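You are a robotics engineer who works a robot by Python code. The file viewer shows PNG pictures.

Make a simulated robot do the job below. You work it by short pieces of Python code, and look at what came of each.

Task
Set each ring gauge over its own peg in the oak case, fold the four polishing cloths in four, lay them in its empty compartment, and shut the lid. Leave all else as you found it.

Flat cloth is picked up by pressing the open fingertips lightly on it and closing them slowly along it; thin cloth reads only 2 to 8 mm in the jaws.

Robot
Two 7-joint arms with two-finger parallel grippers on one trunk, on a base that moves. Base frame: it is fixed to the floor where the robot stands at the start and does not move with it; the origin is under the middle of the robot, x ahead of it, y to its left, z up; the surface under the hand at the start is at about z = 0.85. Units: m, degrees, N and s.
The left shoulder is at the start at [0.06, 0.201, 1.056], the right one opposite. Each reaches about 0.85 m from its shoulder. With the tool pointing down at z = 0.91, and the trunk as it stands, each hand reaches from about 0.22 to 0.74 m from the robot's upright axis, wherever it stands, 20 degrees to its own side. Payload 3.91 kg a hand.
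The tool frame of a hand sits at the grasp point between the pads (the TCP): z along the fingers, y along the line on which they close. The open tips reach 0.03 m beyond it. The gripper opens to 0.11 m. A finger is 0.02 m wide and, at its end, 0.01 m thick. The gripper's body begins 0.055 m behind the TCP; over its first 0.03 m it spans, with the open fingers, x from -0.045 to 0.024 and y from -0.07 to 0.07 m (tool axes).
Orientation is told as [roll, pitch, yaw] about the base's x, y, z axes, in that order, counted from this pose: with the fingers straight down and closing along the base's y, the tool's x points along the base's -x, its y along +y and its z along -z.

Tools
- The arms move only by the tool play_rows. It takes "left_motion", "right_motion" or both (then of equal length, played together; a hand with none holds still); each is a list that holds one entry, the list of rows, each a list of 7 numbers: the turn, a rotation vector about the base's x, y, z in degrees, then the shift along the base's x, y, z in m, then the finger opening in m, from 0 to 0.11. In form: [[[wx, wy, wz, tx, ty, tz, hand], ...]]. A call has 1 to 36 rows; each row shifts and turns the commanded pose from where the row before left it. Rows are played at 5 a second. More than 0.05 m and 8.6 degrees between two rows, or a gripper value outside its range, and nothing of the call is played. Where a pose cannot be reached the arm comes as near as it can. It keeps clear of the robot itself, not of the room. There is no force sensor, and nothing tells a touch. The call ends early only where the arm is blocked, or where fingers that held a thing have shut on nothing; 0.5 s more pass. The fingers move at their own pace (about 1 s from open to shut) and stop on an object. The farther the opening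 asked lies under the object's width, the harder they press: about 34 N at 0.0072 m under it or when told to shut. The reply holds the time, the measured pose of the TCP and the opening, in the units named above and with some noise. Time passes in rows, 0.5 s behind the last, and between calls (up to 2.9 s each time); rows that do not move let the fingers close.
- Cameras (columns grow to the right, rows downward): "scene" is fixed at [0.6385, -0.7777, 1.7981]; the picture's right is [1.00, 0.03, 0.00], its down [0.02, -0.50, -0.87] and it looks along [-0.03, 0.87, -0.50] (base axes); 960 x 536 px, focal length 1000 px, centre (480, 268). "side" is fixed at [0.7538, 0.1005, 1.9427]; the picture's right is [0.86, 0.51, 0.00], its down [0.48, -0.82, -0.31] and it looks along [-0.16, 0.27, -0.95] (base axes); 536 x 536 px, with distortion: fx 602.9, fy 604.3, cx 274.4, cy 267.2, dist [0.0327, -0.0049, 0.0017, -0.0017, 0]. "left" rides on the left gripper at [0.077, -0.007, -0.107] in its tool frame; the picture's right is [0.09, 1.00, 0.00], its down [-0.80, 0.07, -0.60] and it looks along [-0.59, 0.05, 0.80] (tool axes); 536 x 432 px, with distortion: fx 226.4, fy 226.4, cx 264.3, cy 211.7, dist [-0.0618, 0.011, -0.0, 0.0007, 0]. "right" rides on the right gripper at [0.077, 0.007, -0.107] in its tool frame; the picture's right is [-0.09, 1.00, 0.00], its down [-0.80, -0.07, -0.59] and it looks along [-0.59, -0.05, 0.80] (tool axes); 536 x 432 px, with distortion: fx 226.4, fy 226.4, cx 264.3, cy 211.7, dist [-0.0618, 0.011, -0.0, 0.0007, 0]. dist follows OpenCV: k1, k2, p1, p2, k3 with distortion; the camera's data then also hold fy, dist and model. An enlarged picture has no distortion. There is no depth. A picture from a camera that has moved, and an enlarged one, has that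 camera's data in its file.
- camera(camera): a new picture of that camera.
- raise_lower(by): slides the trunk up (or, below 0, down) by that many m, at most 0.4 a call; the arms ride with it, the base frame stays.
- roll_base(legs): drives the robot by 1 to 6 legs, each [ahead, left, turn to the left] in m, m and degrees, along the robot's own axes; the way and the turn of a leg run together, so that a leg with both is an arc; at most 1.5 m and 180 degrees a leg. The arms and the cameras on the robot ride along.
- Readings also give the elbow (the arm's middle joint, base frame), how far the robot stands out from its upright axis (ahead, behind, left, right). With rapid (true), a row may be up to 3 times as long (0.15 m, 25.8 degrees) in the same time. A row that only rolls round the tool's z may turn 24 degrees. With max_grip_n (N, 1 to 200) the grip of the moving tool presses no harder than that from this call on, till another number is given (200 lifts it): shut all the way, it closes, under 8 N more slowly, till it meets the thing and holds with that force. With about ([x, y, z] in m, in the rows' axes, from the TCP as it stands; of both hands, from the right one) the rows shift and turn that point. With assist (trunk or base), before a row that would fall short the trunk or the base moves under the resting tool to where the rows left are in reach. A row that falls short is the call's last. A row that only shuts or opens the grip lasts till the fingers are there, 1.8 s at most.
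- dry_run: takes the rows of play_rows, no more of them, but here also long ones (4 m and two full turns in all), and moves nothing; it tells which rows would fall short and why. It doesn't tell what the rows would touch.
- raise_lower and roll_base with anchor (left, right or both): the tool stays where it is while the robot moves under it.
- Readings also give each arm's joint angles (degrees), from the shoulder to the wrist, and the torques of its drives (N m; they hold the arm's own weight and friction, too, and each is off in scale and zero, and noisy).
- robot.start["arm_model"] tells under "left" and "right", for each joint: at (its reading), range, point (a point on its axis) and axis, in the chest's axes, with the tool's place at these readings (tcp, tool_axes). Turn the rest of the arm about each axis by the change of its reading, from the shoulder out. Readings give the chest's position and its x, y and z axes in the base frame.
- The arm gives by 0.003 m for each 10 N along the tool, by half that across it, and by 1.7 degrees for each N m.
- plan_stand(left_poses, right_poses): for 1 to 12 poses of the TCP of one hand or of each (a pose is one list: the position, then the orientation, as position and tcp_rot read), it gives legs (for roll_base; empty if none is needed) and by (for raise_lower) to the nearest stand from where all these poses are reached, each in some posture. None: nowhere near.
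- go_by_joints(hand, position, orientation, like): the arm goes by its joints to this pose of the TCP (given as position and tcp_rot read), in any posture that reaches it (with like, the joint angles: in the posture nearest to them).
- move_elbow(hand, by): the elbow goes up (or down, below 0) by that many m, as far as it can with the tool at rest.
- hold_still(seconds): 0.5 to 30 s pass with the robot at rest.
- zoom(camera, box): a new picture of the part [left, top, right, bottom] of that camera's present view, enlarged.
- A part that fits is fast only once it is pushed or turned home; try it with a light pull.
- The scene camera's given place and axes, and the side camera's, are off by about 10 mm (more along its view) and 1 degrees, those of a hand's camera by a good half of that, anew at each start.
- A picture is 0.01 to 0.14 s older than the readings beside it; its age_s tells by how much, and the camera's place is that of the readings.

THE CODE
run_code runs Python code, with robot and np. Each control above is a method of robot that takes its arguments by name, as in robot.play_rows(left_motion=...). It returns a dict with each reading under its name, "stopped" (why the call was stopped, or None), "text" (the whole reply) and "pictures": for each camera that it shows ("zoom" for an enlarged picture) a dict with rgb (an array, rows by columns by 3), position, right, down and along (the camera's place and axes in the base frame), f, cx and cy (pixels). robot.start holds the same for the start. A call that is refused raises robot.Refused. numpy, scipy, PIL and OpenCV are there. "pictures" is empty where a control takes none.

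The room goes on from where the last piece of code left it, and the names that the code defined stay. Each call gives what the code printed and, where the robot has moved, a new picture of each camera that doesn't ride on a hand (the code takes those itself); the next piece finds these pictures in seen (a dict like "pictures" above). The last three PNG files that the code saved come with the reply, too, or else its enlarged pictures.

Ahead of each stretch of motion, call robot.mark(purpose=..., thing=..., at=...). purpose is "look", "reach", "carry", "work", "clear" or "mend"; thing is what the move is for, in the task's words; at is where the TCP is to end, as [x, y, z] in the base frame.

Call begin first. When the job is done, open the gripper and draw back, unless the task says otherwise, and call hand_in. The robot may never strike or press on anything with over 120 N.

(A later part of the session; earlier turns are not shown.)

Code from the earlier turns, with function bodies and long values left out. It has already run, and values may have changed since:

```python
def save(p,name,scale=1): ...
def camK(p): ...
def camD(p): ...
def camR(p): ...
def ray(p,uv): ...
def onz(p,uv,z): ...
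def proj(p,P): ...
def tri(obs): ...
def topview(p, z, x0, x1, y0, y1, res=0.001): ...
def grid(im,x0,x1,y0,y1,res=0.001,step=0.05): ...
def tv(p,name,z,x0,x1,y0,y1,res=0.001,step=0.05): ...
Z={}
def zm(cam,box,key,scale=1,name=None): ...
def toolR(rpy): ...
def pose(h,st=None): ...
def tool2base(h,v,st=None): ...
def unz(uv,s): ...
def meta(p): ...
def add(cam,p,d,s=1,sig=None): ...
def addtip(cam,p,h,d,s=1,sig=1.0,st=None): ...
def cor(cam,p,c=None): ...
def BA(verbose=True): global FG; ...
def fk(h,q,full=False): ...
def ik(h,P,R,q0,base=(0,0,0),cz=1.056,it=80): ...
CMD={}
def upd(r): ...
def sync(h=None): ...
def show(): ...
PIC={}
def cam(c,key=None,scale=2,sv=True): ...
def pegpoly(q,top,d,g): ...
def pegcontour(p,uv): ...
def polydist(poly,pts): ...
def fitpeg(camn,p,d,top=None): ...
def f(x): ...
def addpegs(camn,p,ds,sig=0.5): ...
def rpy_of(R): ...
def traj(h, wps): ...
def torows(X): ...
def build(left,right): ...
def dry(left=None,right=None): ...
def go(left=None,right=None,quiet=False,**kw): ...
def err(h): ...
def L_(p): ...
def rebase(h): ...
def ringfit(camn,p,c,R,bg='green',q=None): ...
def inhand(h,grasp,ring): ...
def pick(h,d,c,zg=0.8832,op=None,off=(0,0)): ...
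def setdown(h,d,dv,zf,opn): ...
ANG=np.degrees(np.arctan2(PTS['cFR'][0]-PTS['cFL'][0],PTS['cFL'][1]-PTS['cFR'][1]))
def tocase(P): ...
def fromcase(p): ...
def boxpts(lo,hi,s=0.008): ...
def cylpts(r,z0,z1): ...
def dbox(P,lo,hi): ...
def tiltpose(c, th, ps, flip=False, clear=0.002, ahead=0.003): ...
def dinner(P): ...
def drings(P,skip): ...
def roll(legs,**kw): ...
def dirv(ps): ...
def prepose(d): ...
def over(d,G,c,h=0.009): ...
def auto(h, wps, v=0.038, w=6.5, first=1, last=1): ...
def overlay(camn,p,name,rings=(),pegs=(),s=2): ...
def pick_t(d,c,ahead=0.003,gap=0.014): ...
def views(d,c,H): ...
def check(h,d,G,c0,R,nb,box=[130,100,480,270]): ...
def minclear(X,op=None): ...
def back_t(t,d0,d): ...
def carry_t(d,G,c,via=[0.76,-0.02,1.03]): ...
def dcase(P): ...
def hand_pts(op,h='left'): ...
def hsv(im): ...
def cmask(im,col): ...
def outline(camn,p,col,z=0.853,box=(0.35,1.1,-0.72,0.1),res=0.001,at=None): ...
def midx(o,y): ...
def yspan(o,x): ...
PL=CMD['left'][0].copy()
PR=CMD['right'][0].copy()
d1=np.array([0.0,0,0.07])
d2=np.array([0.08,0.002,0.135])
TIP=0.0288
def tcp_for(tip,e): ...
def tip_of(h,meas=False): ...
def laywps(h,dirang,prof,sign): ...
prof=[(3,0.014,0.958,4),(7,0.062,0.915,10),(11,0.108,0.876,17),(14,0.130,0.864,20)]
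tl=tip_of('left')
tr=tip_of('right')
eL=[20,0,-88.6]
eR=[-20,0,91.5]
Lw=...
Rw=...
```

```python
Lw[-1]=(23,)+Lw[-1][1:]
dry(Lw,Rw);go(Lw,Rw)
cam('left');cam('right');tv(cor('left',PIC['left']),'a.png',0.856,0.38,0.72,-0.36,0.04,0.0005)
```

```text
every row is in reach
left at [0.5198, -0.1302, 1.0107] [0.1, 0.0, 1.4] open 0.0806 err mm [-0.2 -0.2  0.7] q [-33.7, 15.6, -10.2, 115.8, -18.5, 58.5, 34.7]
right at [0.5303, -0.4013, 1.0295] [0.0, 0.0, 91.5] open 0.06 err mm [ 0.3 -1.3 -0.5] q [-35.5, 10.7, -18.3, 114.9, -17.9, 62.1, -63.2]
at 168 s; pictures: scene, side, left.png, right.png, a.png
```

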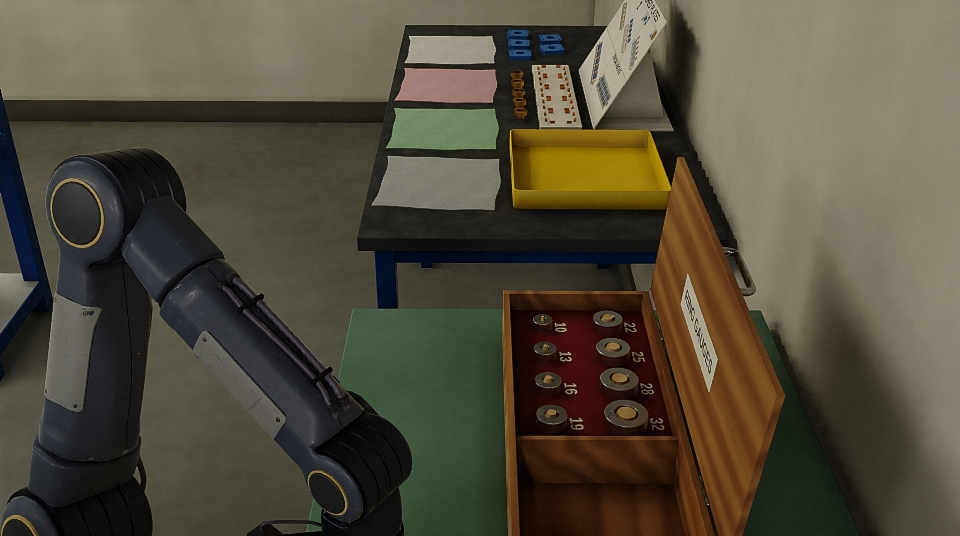

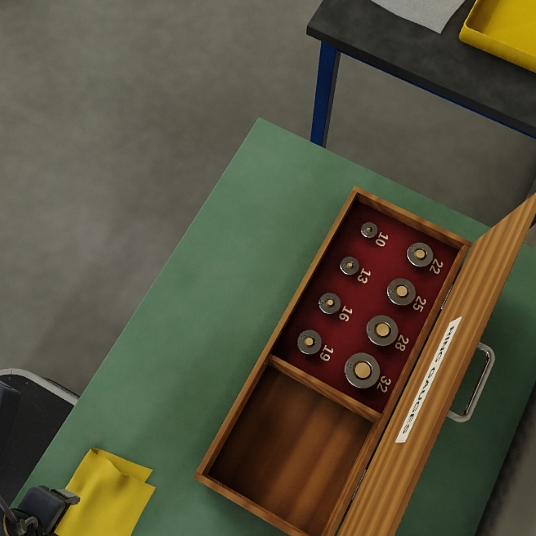

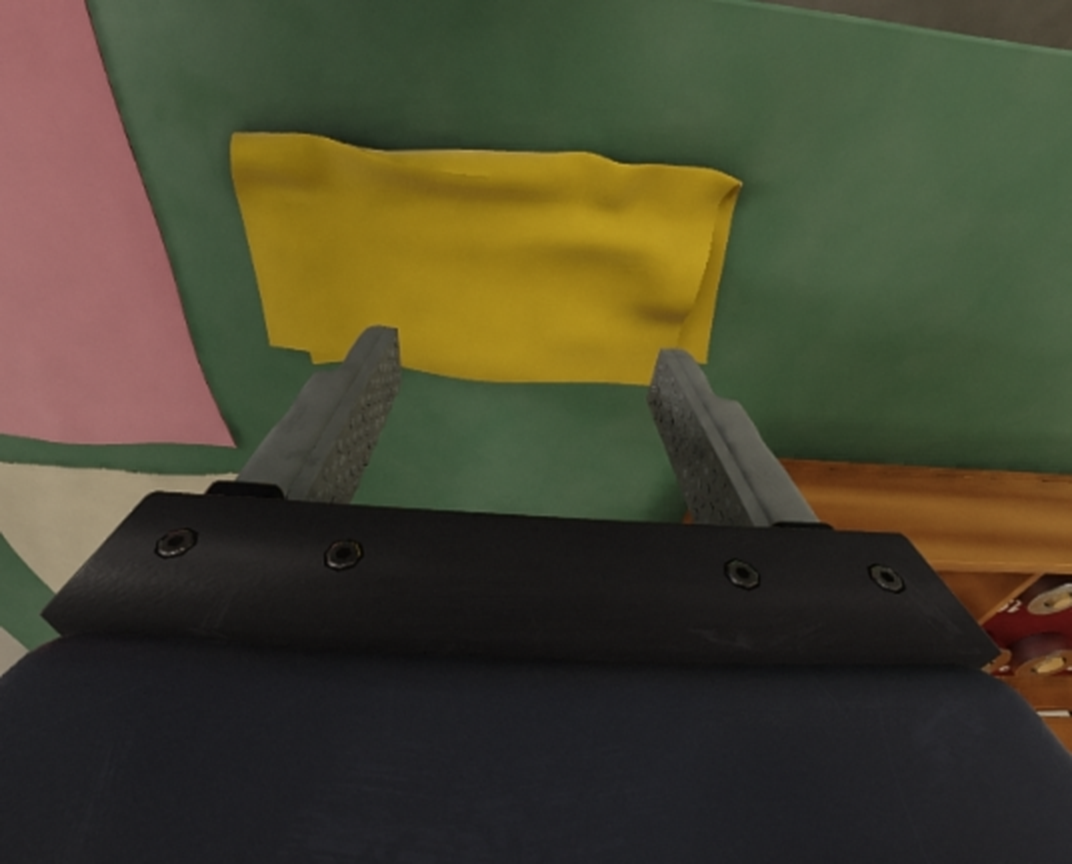

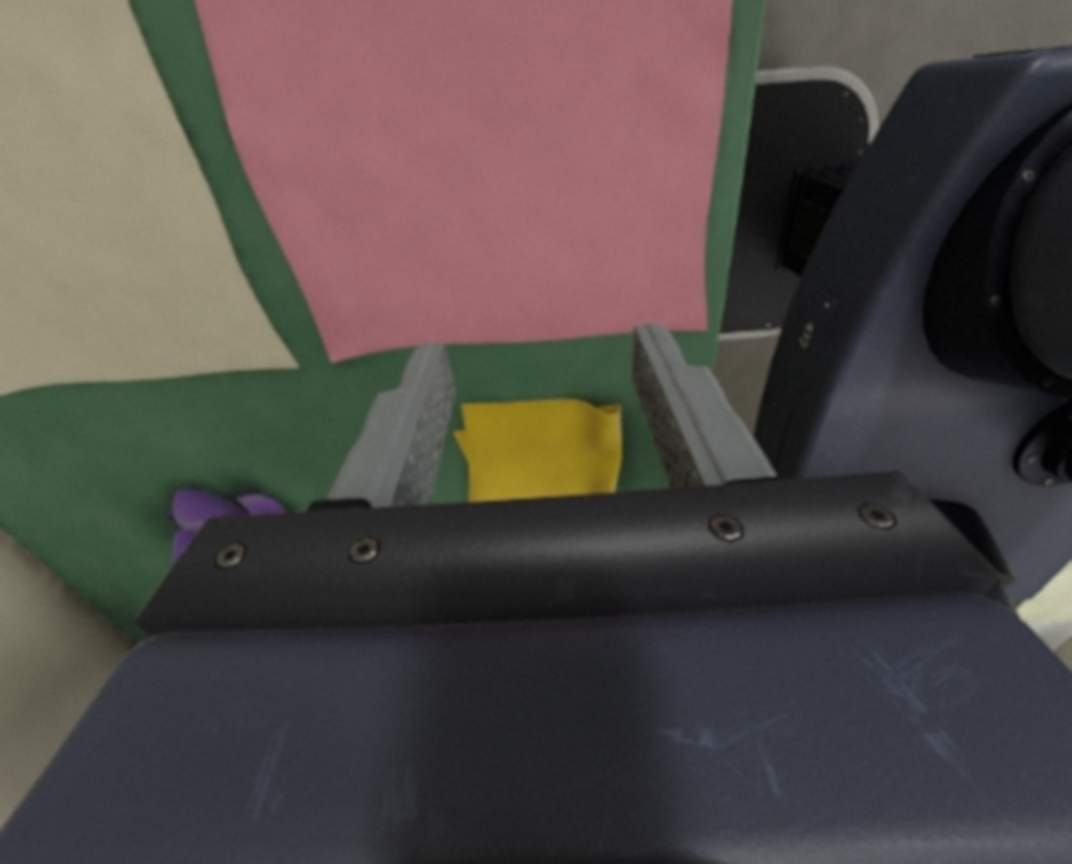

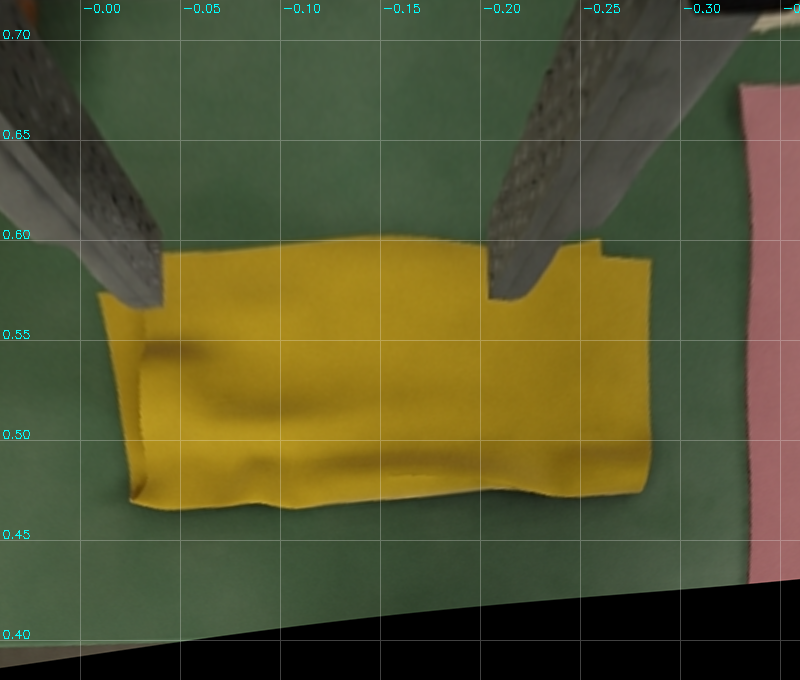

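```python
rebase('left');P=np.array([0.536,-0.153,0.8805])
robot.mark(purpose='reach',thing='yellow polishing cloth',at=L_(P))
go([(4,P+[-0.002,0.002,0.035],[0,0,2],0.07),(8,P,None,None)]);show()
robot.mark(purpose='work',thing='yellow polishing cloth',at=L_(P))
go([(11,None,None,0.0),(12,None,None,0.0)])
cam('left');cam('right');
```

```text
left at [0.5361, -0.1534, 0.8821] [0.1, -0.3, 2.1] open 0.0695 err mm [ 0.1 -0.4  1.6] q [-30.5, 36.5, -12.3, 119.1, -21.5, 33.7, 39.5]
left [0.5361, -0.1534, 0.8821] [0.1, -0.3, 2.1] 0.0695 q [-30.5, 36.5, -12.3, 119.1, -21.5, 33.7, 39.5] tq [-2.98, -8.97, 0.83, -2.23, 0.1, 0.12, -0.01]
right [0.5299, -0.4015, 1.0301] [0.0, 0.0, 91.5] 0.06 q [-35.5, 10.6, -18.2, 115.0, -17.9, 62.2, -63.2] tq [-2.49, -4.72, 1.36, -5.14, 0.01, -0.07, -0.03]
base [0.1676, -0.2538, 1.4] chest [0.1681, -0.2542, 1.0562] t 170.3 stopped None
left at [0.5367, -0.1538, 0.8822] [-0.2, -0.3, 2.1] open 0.011 err mm [ 0.7 -0.8  1.7] q [-30.2, 36.4, -12.1, 119.1, -21.3, 33.6, 39.2]
at 175 s; pictures: scene, side, left.png, right.png
```

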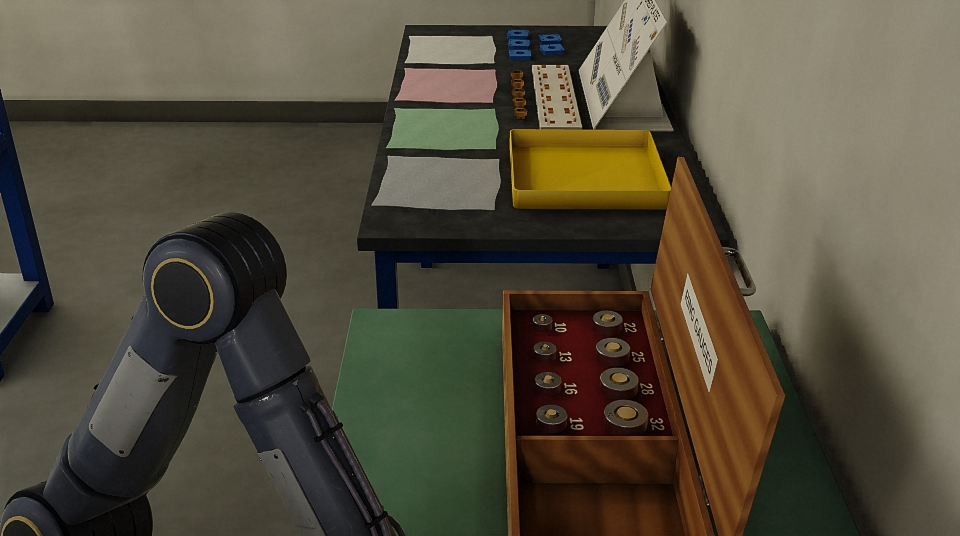

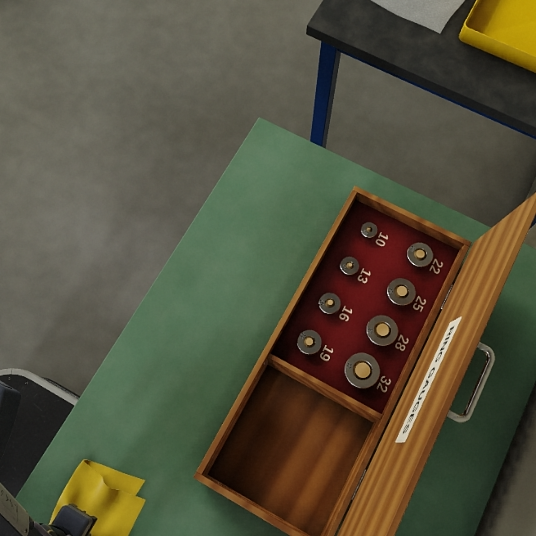

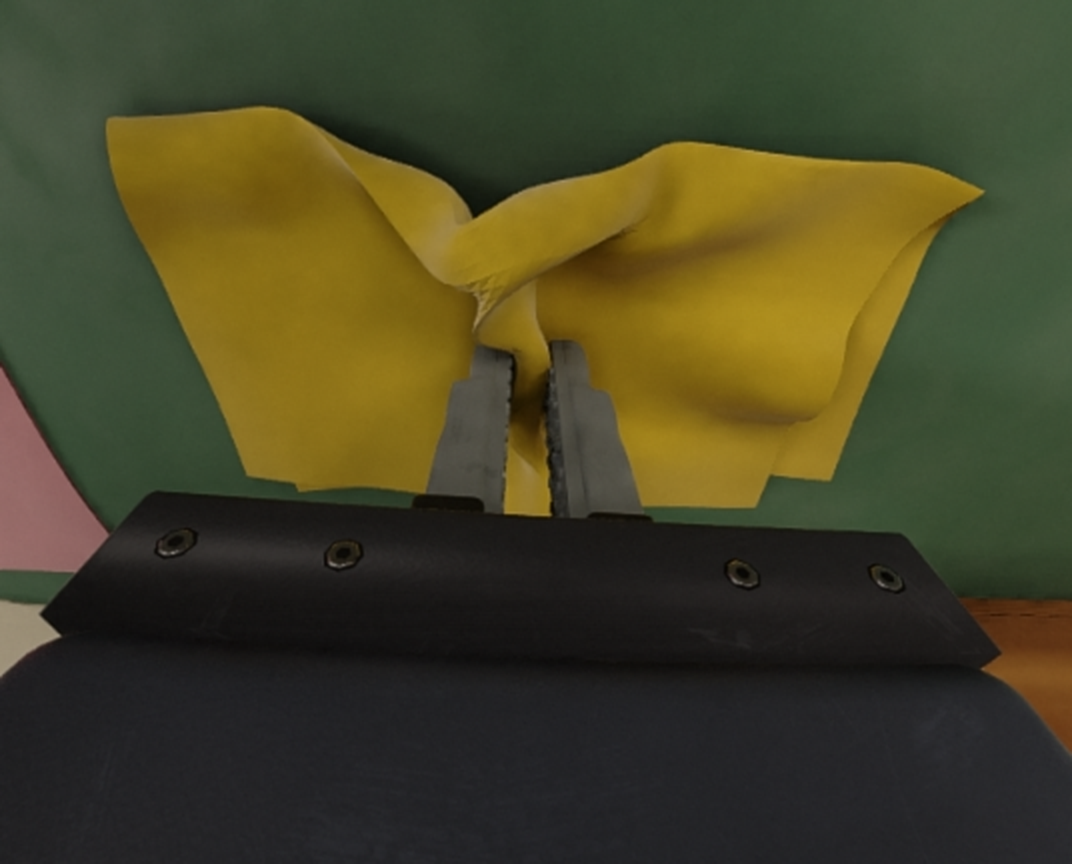

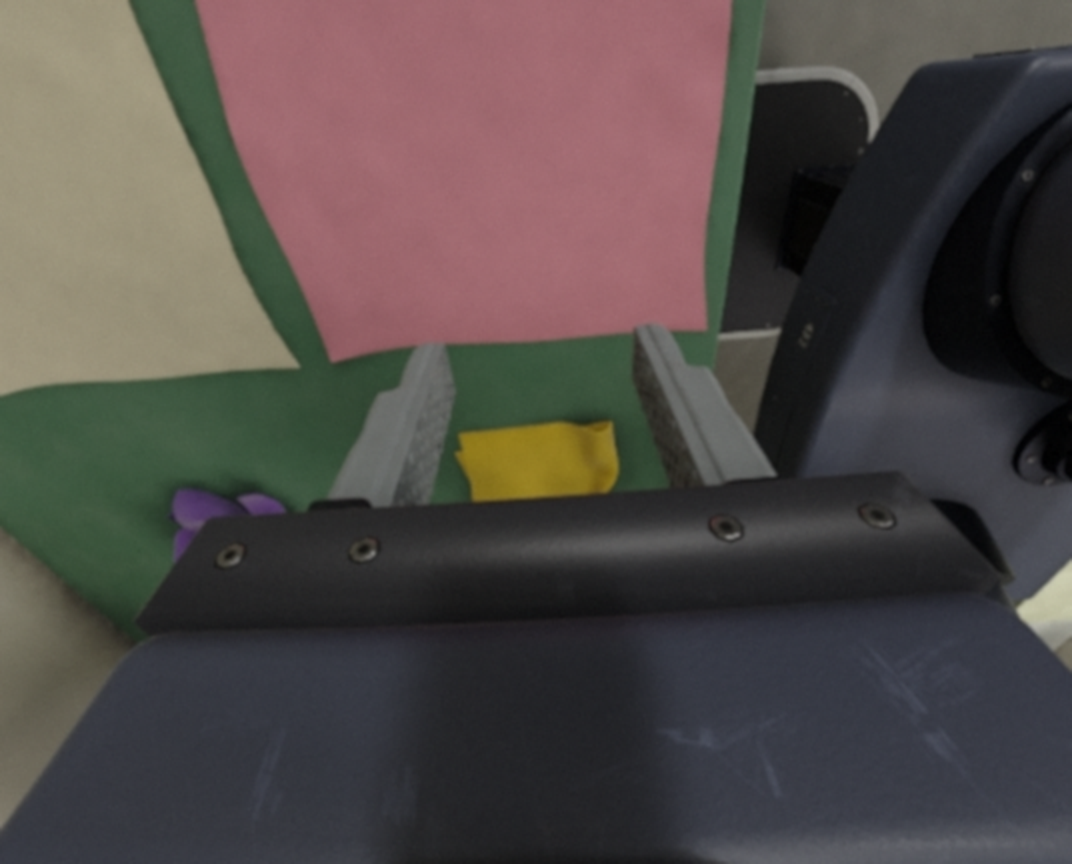

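```python
P=CMD['left'][0].copy()
w=[(4,P+[0,0.003,0.07],None,None),(8,P+[0.01,0.03,0.16],None,None),(13,[0.575,0.02,1.10],None,None)]
robot.mark(purpose='carry',thing='yellow polishing cloth',at=[0.575,0.02,1.10]);go(w)
cam('left');zm('side',[60,380,220,536],'sd',1.5);zm('scene',[330,400,570,536],'sc',1)
```

```text
left at [0.5751, 0.0207, 1.0993] [0.1, -0.2, 2.1] open 0.0106 err mm [ 0.1  0.7 -0.7] q [-19.0, 9.2, -16.6, 95.8, -18.1, 76.7, 7.5]
at 180 s; pictures: scene, side, left.png, sd.png, sc.png
```

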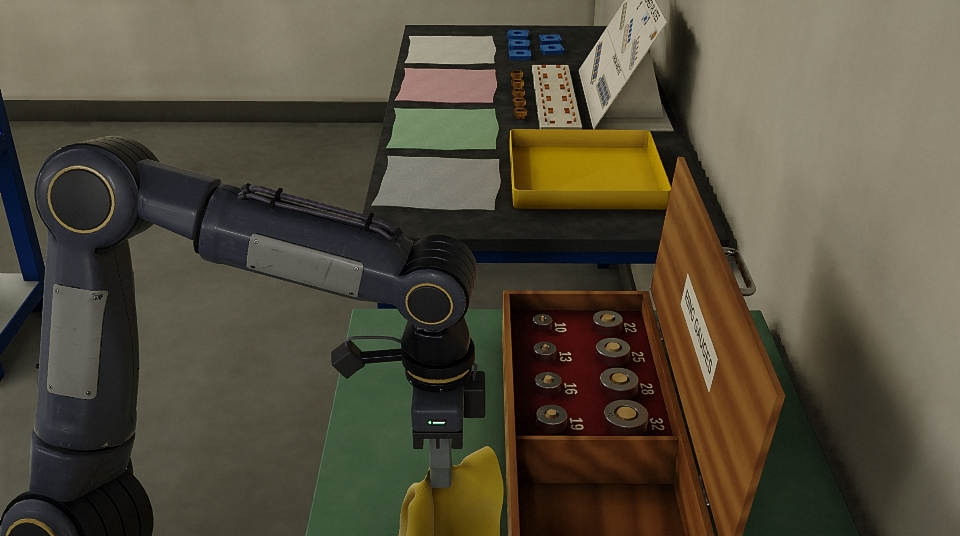

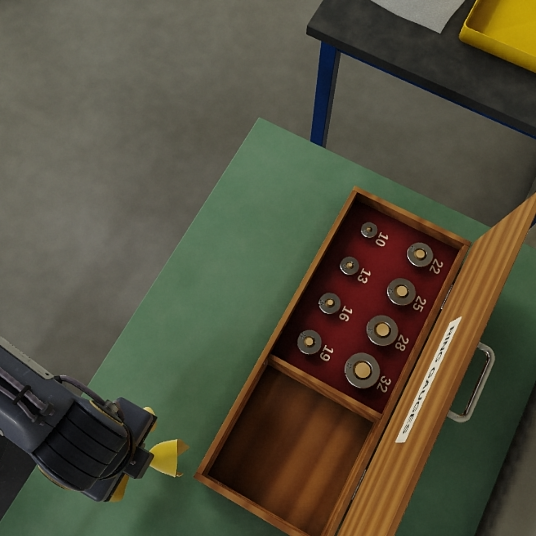

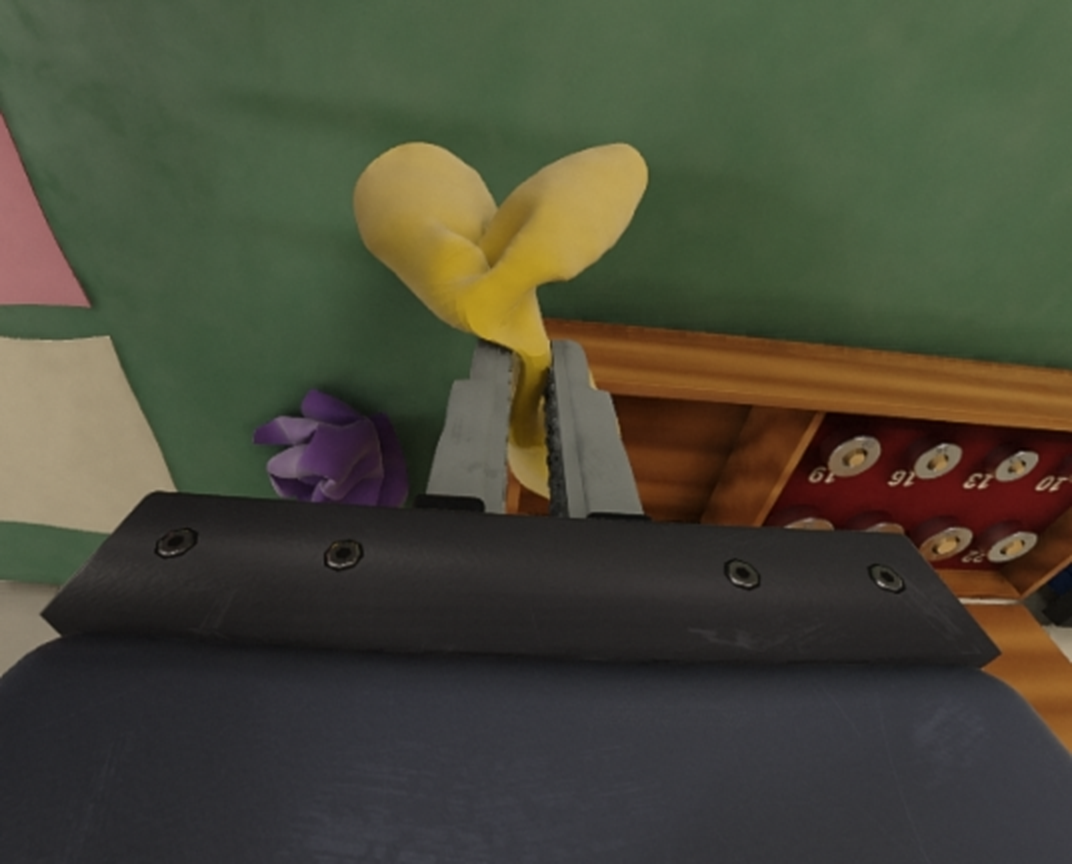

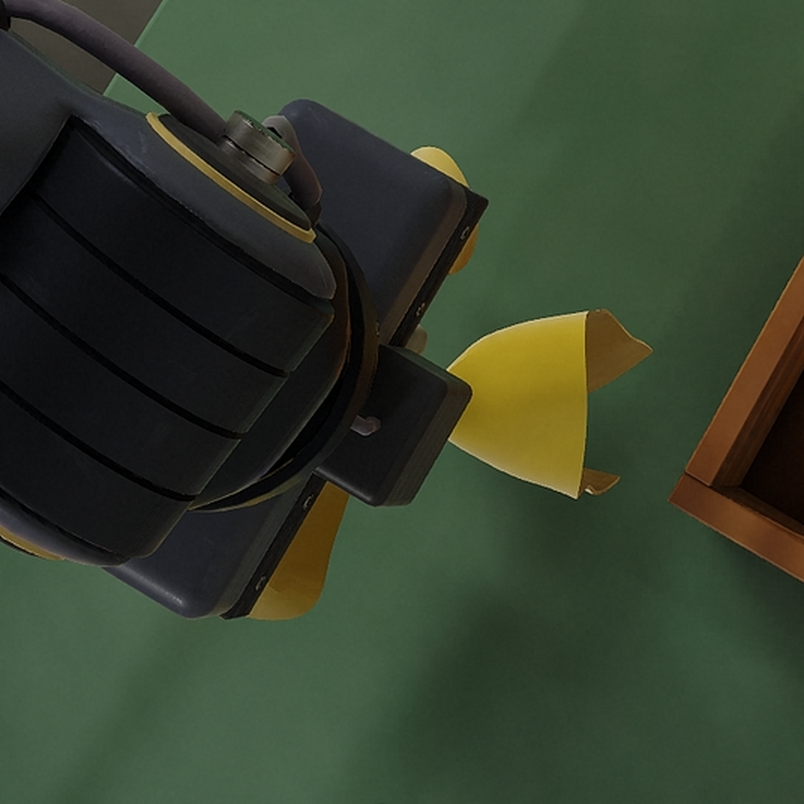

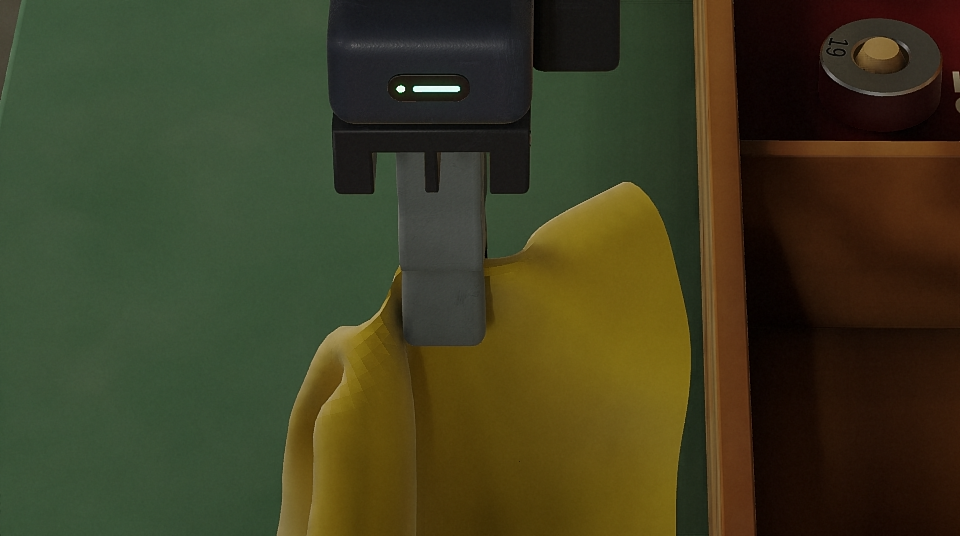

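```python
def casewp(cx,cy,z,e): 
    p=fromcase([cx,cy,0]);p[2]=z;return tcp_for(p,e),e
YAW=ANG
def stow_path(cx,zend,cyend=0.165,tilt=13):
    S=[(cx-0.05,-0.055,1.06,0,1),(cx-0.003,-0.05,1.02,3,2),(cx,0.0,0.99,8,3),(cx,0.06,0.965,12,3),(cx,0.115,max(0.925,zend+0.025),tilt,3),(cx,cyend,zend,tilt,4)]
    return auto('left',[casewp(a,b,z,[-t,0,YAW])+(None,n) for a,b,z,t,n in S])
print(toolR([-10,0,0])[:,2])
w=stow_path(0.118,0.884)
X=traj('left',w);print([round(1000*minclear(X[i:i+1],0.011)) for i in range(len(X))]);dry(w)
robot.mark(purpose='carry',thing='yellow polishing cloth',at=L_(w[-1][1]));go(w)
cam('left');zm('side',[180,340,400,536],'sd',1.5)
```

```text
[ 0.     -0.1736 -0.9848]
[142, 136, 127, 125, 124, 122, 112, 88, 72, 58, 47, 40, 36, 36, 44, 58, 72, 54, 38, 25, 17, 11]
every row is in reach
left at [0.7647, 0.2001, 0.9115] [-12.7, 0.1, 1.5] open 0.0106 err mm [ 1.1  0.5 -0.6] q [21.6, 58.8, -8.0, 36.1, 0.2, 82.1, -25.7]
at 185 s; pictures: scene, side, left.png, sd.png
```

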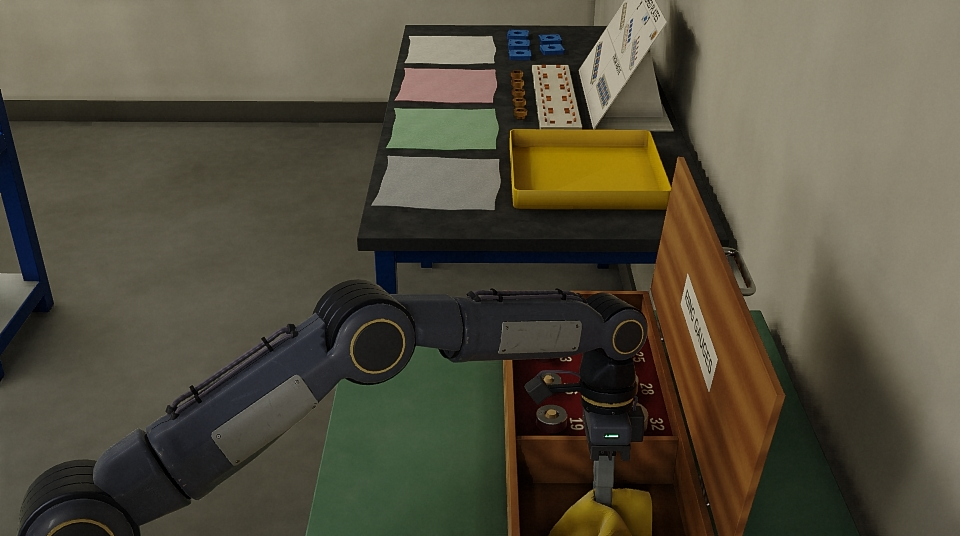

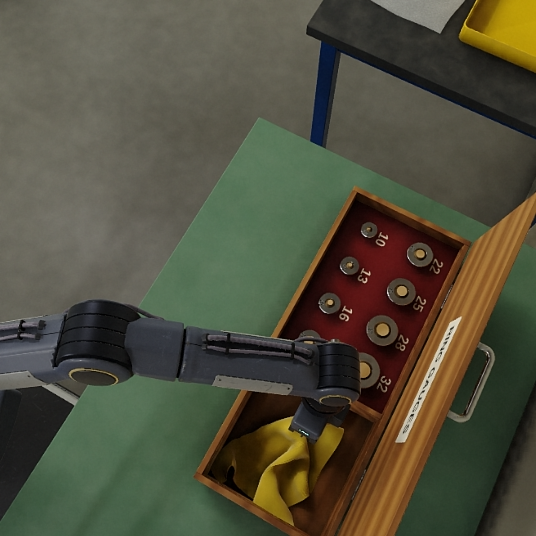

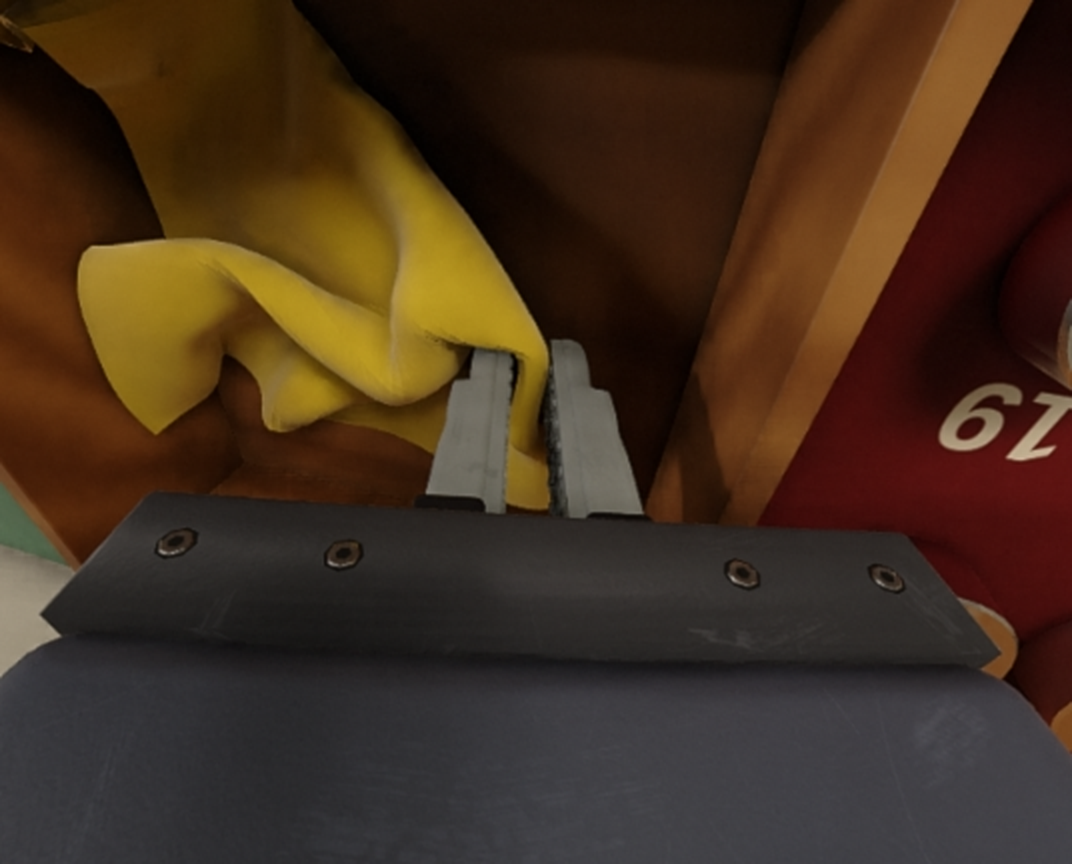

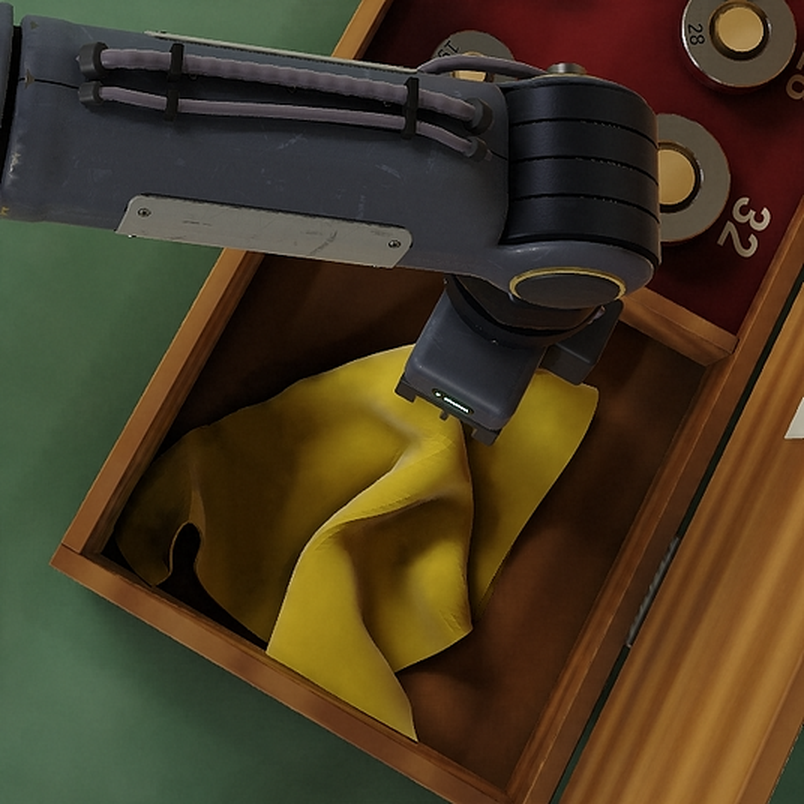

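```python
w=auto('left',[([0.755,0.16,1.0],[-8,-3,YAW],None,4),([0.73,0.11,1.12],[0,-12,YAW],None),([0.68,0.08,1.20],[0,-15,YAW],None),([0.54,0.05,1.20],[0,-5,YAW],None)])
X=traj('left',w);print([round(1000*minclear(X[i:i+1],0.011)) for i in range(len(X))]);dry(w)
robot.mark(purpose='mend',thing='yellow polishing cloth',at=L_(w[-1][1]));go(w)
cam('left');zm('scene',[280,340,560,536],'sc',1.3);zm('side',[40,340,240,536],'sd',1.3)
```

```text
[11, 19, 33, 50, 72, 97, 115, 131, 150, 174, 198, 225, 227, 235, 243, 247]
every row is in reach
left at [0.5403, 0.0496, 1.1993] [0.1, -5.1, 1.7] open 0.0106 err mm [ 0.3 -0.4 -0.7] q [-15.7, -1.4, -9.1, 87.7, -20.8, 90.6, 5.0]
at 191 s; pictures: scene, side, left.png, sc.png, sd.png
```

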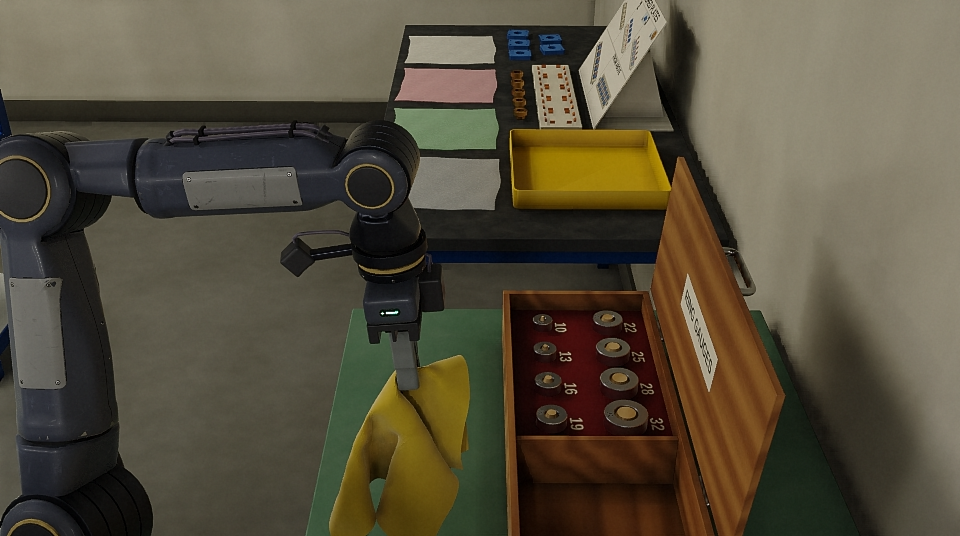

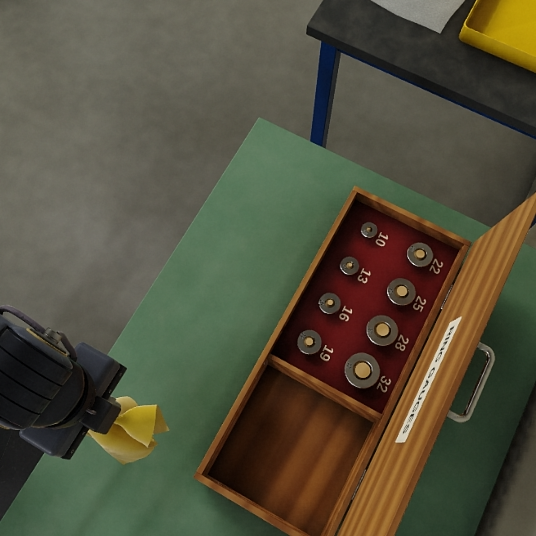

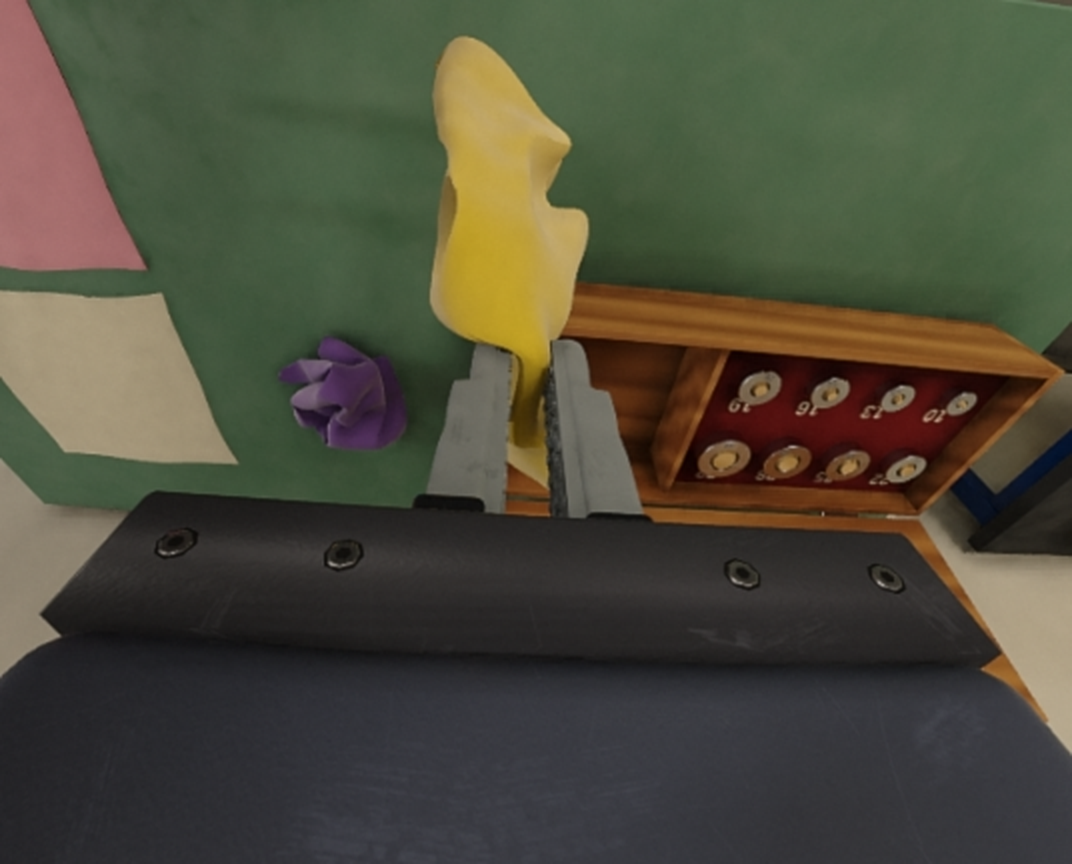

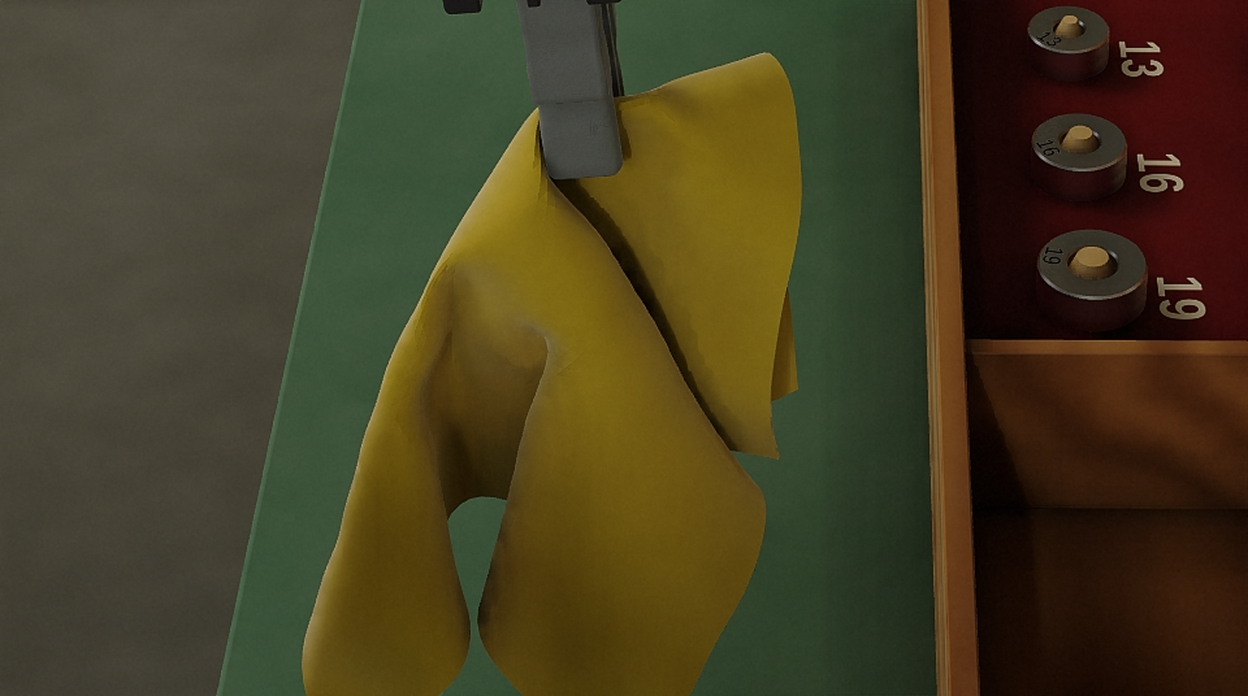

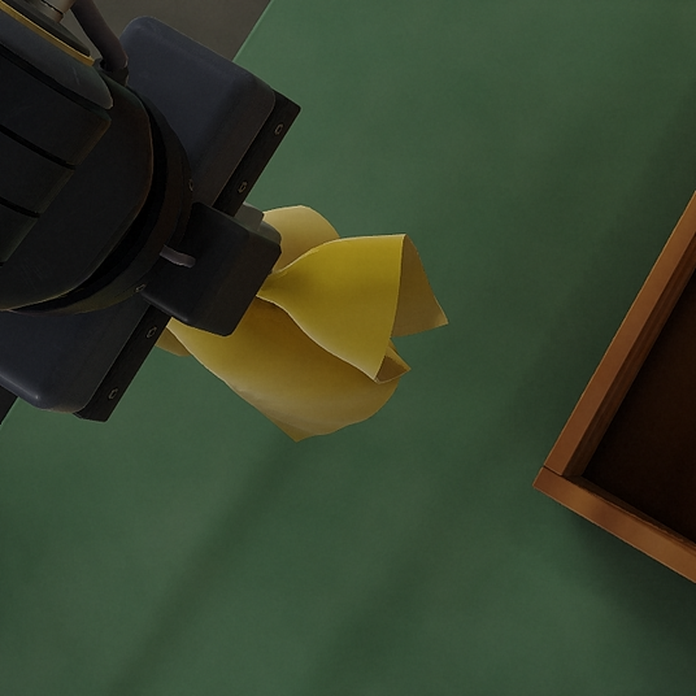

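```python
def T2(a,b,ka='sc',kb='sd',sa=1.3,sb=1.3): return tri([(cor('scene',Z[ka]),unz(a,sa)),(cor('side',Z[kb]),unz(b,sb))])
A=T2((779,457),(410,371));Bc=T2((798,390),(448,324));print(A,Bc,T2((768,53),(400,260)))
P0,R0_=pose('left');relA=R0_.T@(A[0]-P0);print(relA)
robot.mark(purpose='mend',thing='yellow polishing cloth',at=[0.535,0.30,1.2])
roll([[0.0,0.25,0]])
eL=[0,-5,-88];PL=np.array([0.53,0.24,1.22]);Ap=PL+toolR(eL)@relA;print(Ap)
eR=[0,-70,92];PR=tcp_for(Ap-0.075*toolR(eR)[:,2],eR)
Lw=auto('left',[(PL,eL,None)]);Rw=auto('right',[(PR,eR,0.04)])
dry(Lw,Rw);go(Lw,Rw)
cam('right');zm('scene',[280,280,560,500],'sc',1.3);zm('side',[60,260,260,460],'sd',1.3)
```

```text
(array([0.5973, 0.0436, 1.0626]), [[1.6, 0.4], [-1.0, -0.8]]) (array([0.6017, 0.0666, 1.0688]), [[1.0, 0.2], [-0.6, -0.5]]) (array([0.5941, 0.0798, 1.1823]), [[4.7, 1.2], [-3.2, -2.4]])
[-0.0444 -0.0079  0.1412]
left [0.5344, 0.2992, 1.1992] [0.0, -5.2, 1.7] 0.0106 q [-15.7, -1.3, -9.2, 87.6, -20.8, 90.6, 5.0] tq [-2.39, -4.68, 1.75, -5.58, 0.1, -0.1, -0.01]
right [0.5239, -0.1515, 1.0299] [0.0, 0.0, 91.5] 0.06 q [-35.5, 10.8, -18.3, 114.9, -17.9, 62.2, -63.2] tq [-2.72, -5.34, 1.6, -5.44, -0.07, 0.01, 0.0]
base [0.1595, -0.0056, 1.4] chest [0.1617, -0.0044, 1.056] t 193.3 stopped None
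[0.5241 0.1832 1.0832]
every row is in reach
left at [0.5302, 0.2394, 1.2201] [-0.2, -5.1, -88.0] open 0.0095 err mm [ 0.2 -0.6  0.1] q [-18.6, 2.3, -4.8, 82.9, -14.5, 98.2, -77.4]
right at [0.5276, 0.0858, 1.1191] [-0.2, -70.0, 92.0] open 0.0388 err mm [0.1 0.1 0.4] q [-21.5, 20.1, 1.6, 115.4, 70.7, 47.9, -119.8]
at 198 s; pictures: scene, side, right.png, sc.png, sd.png
```

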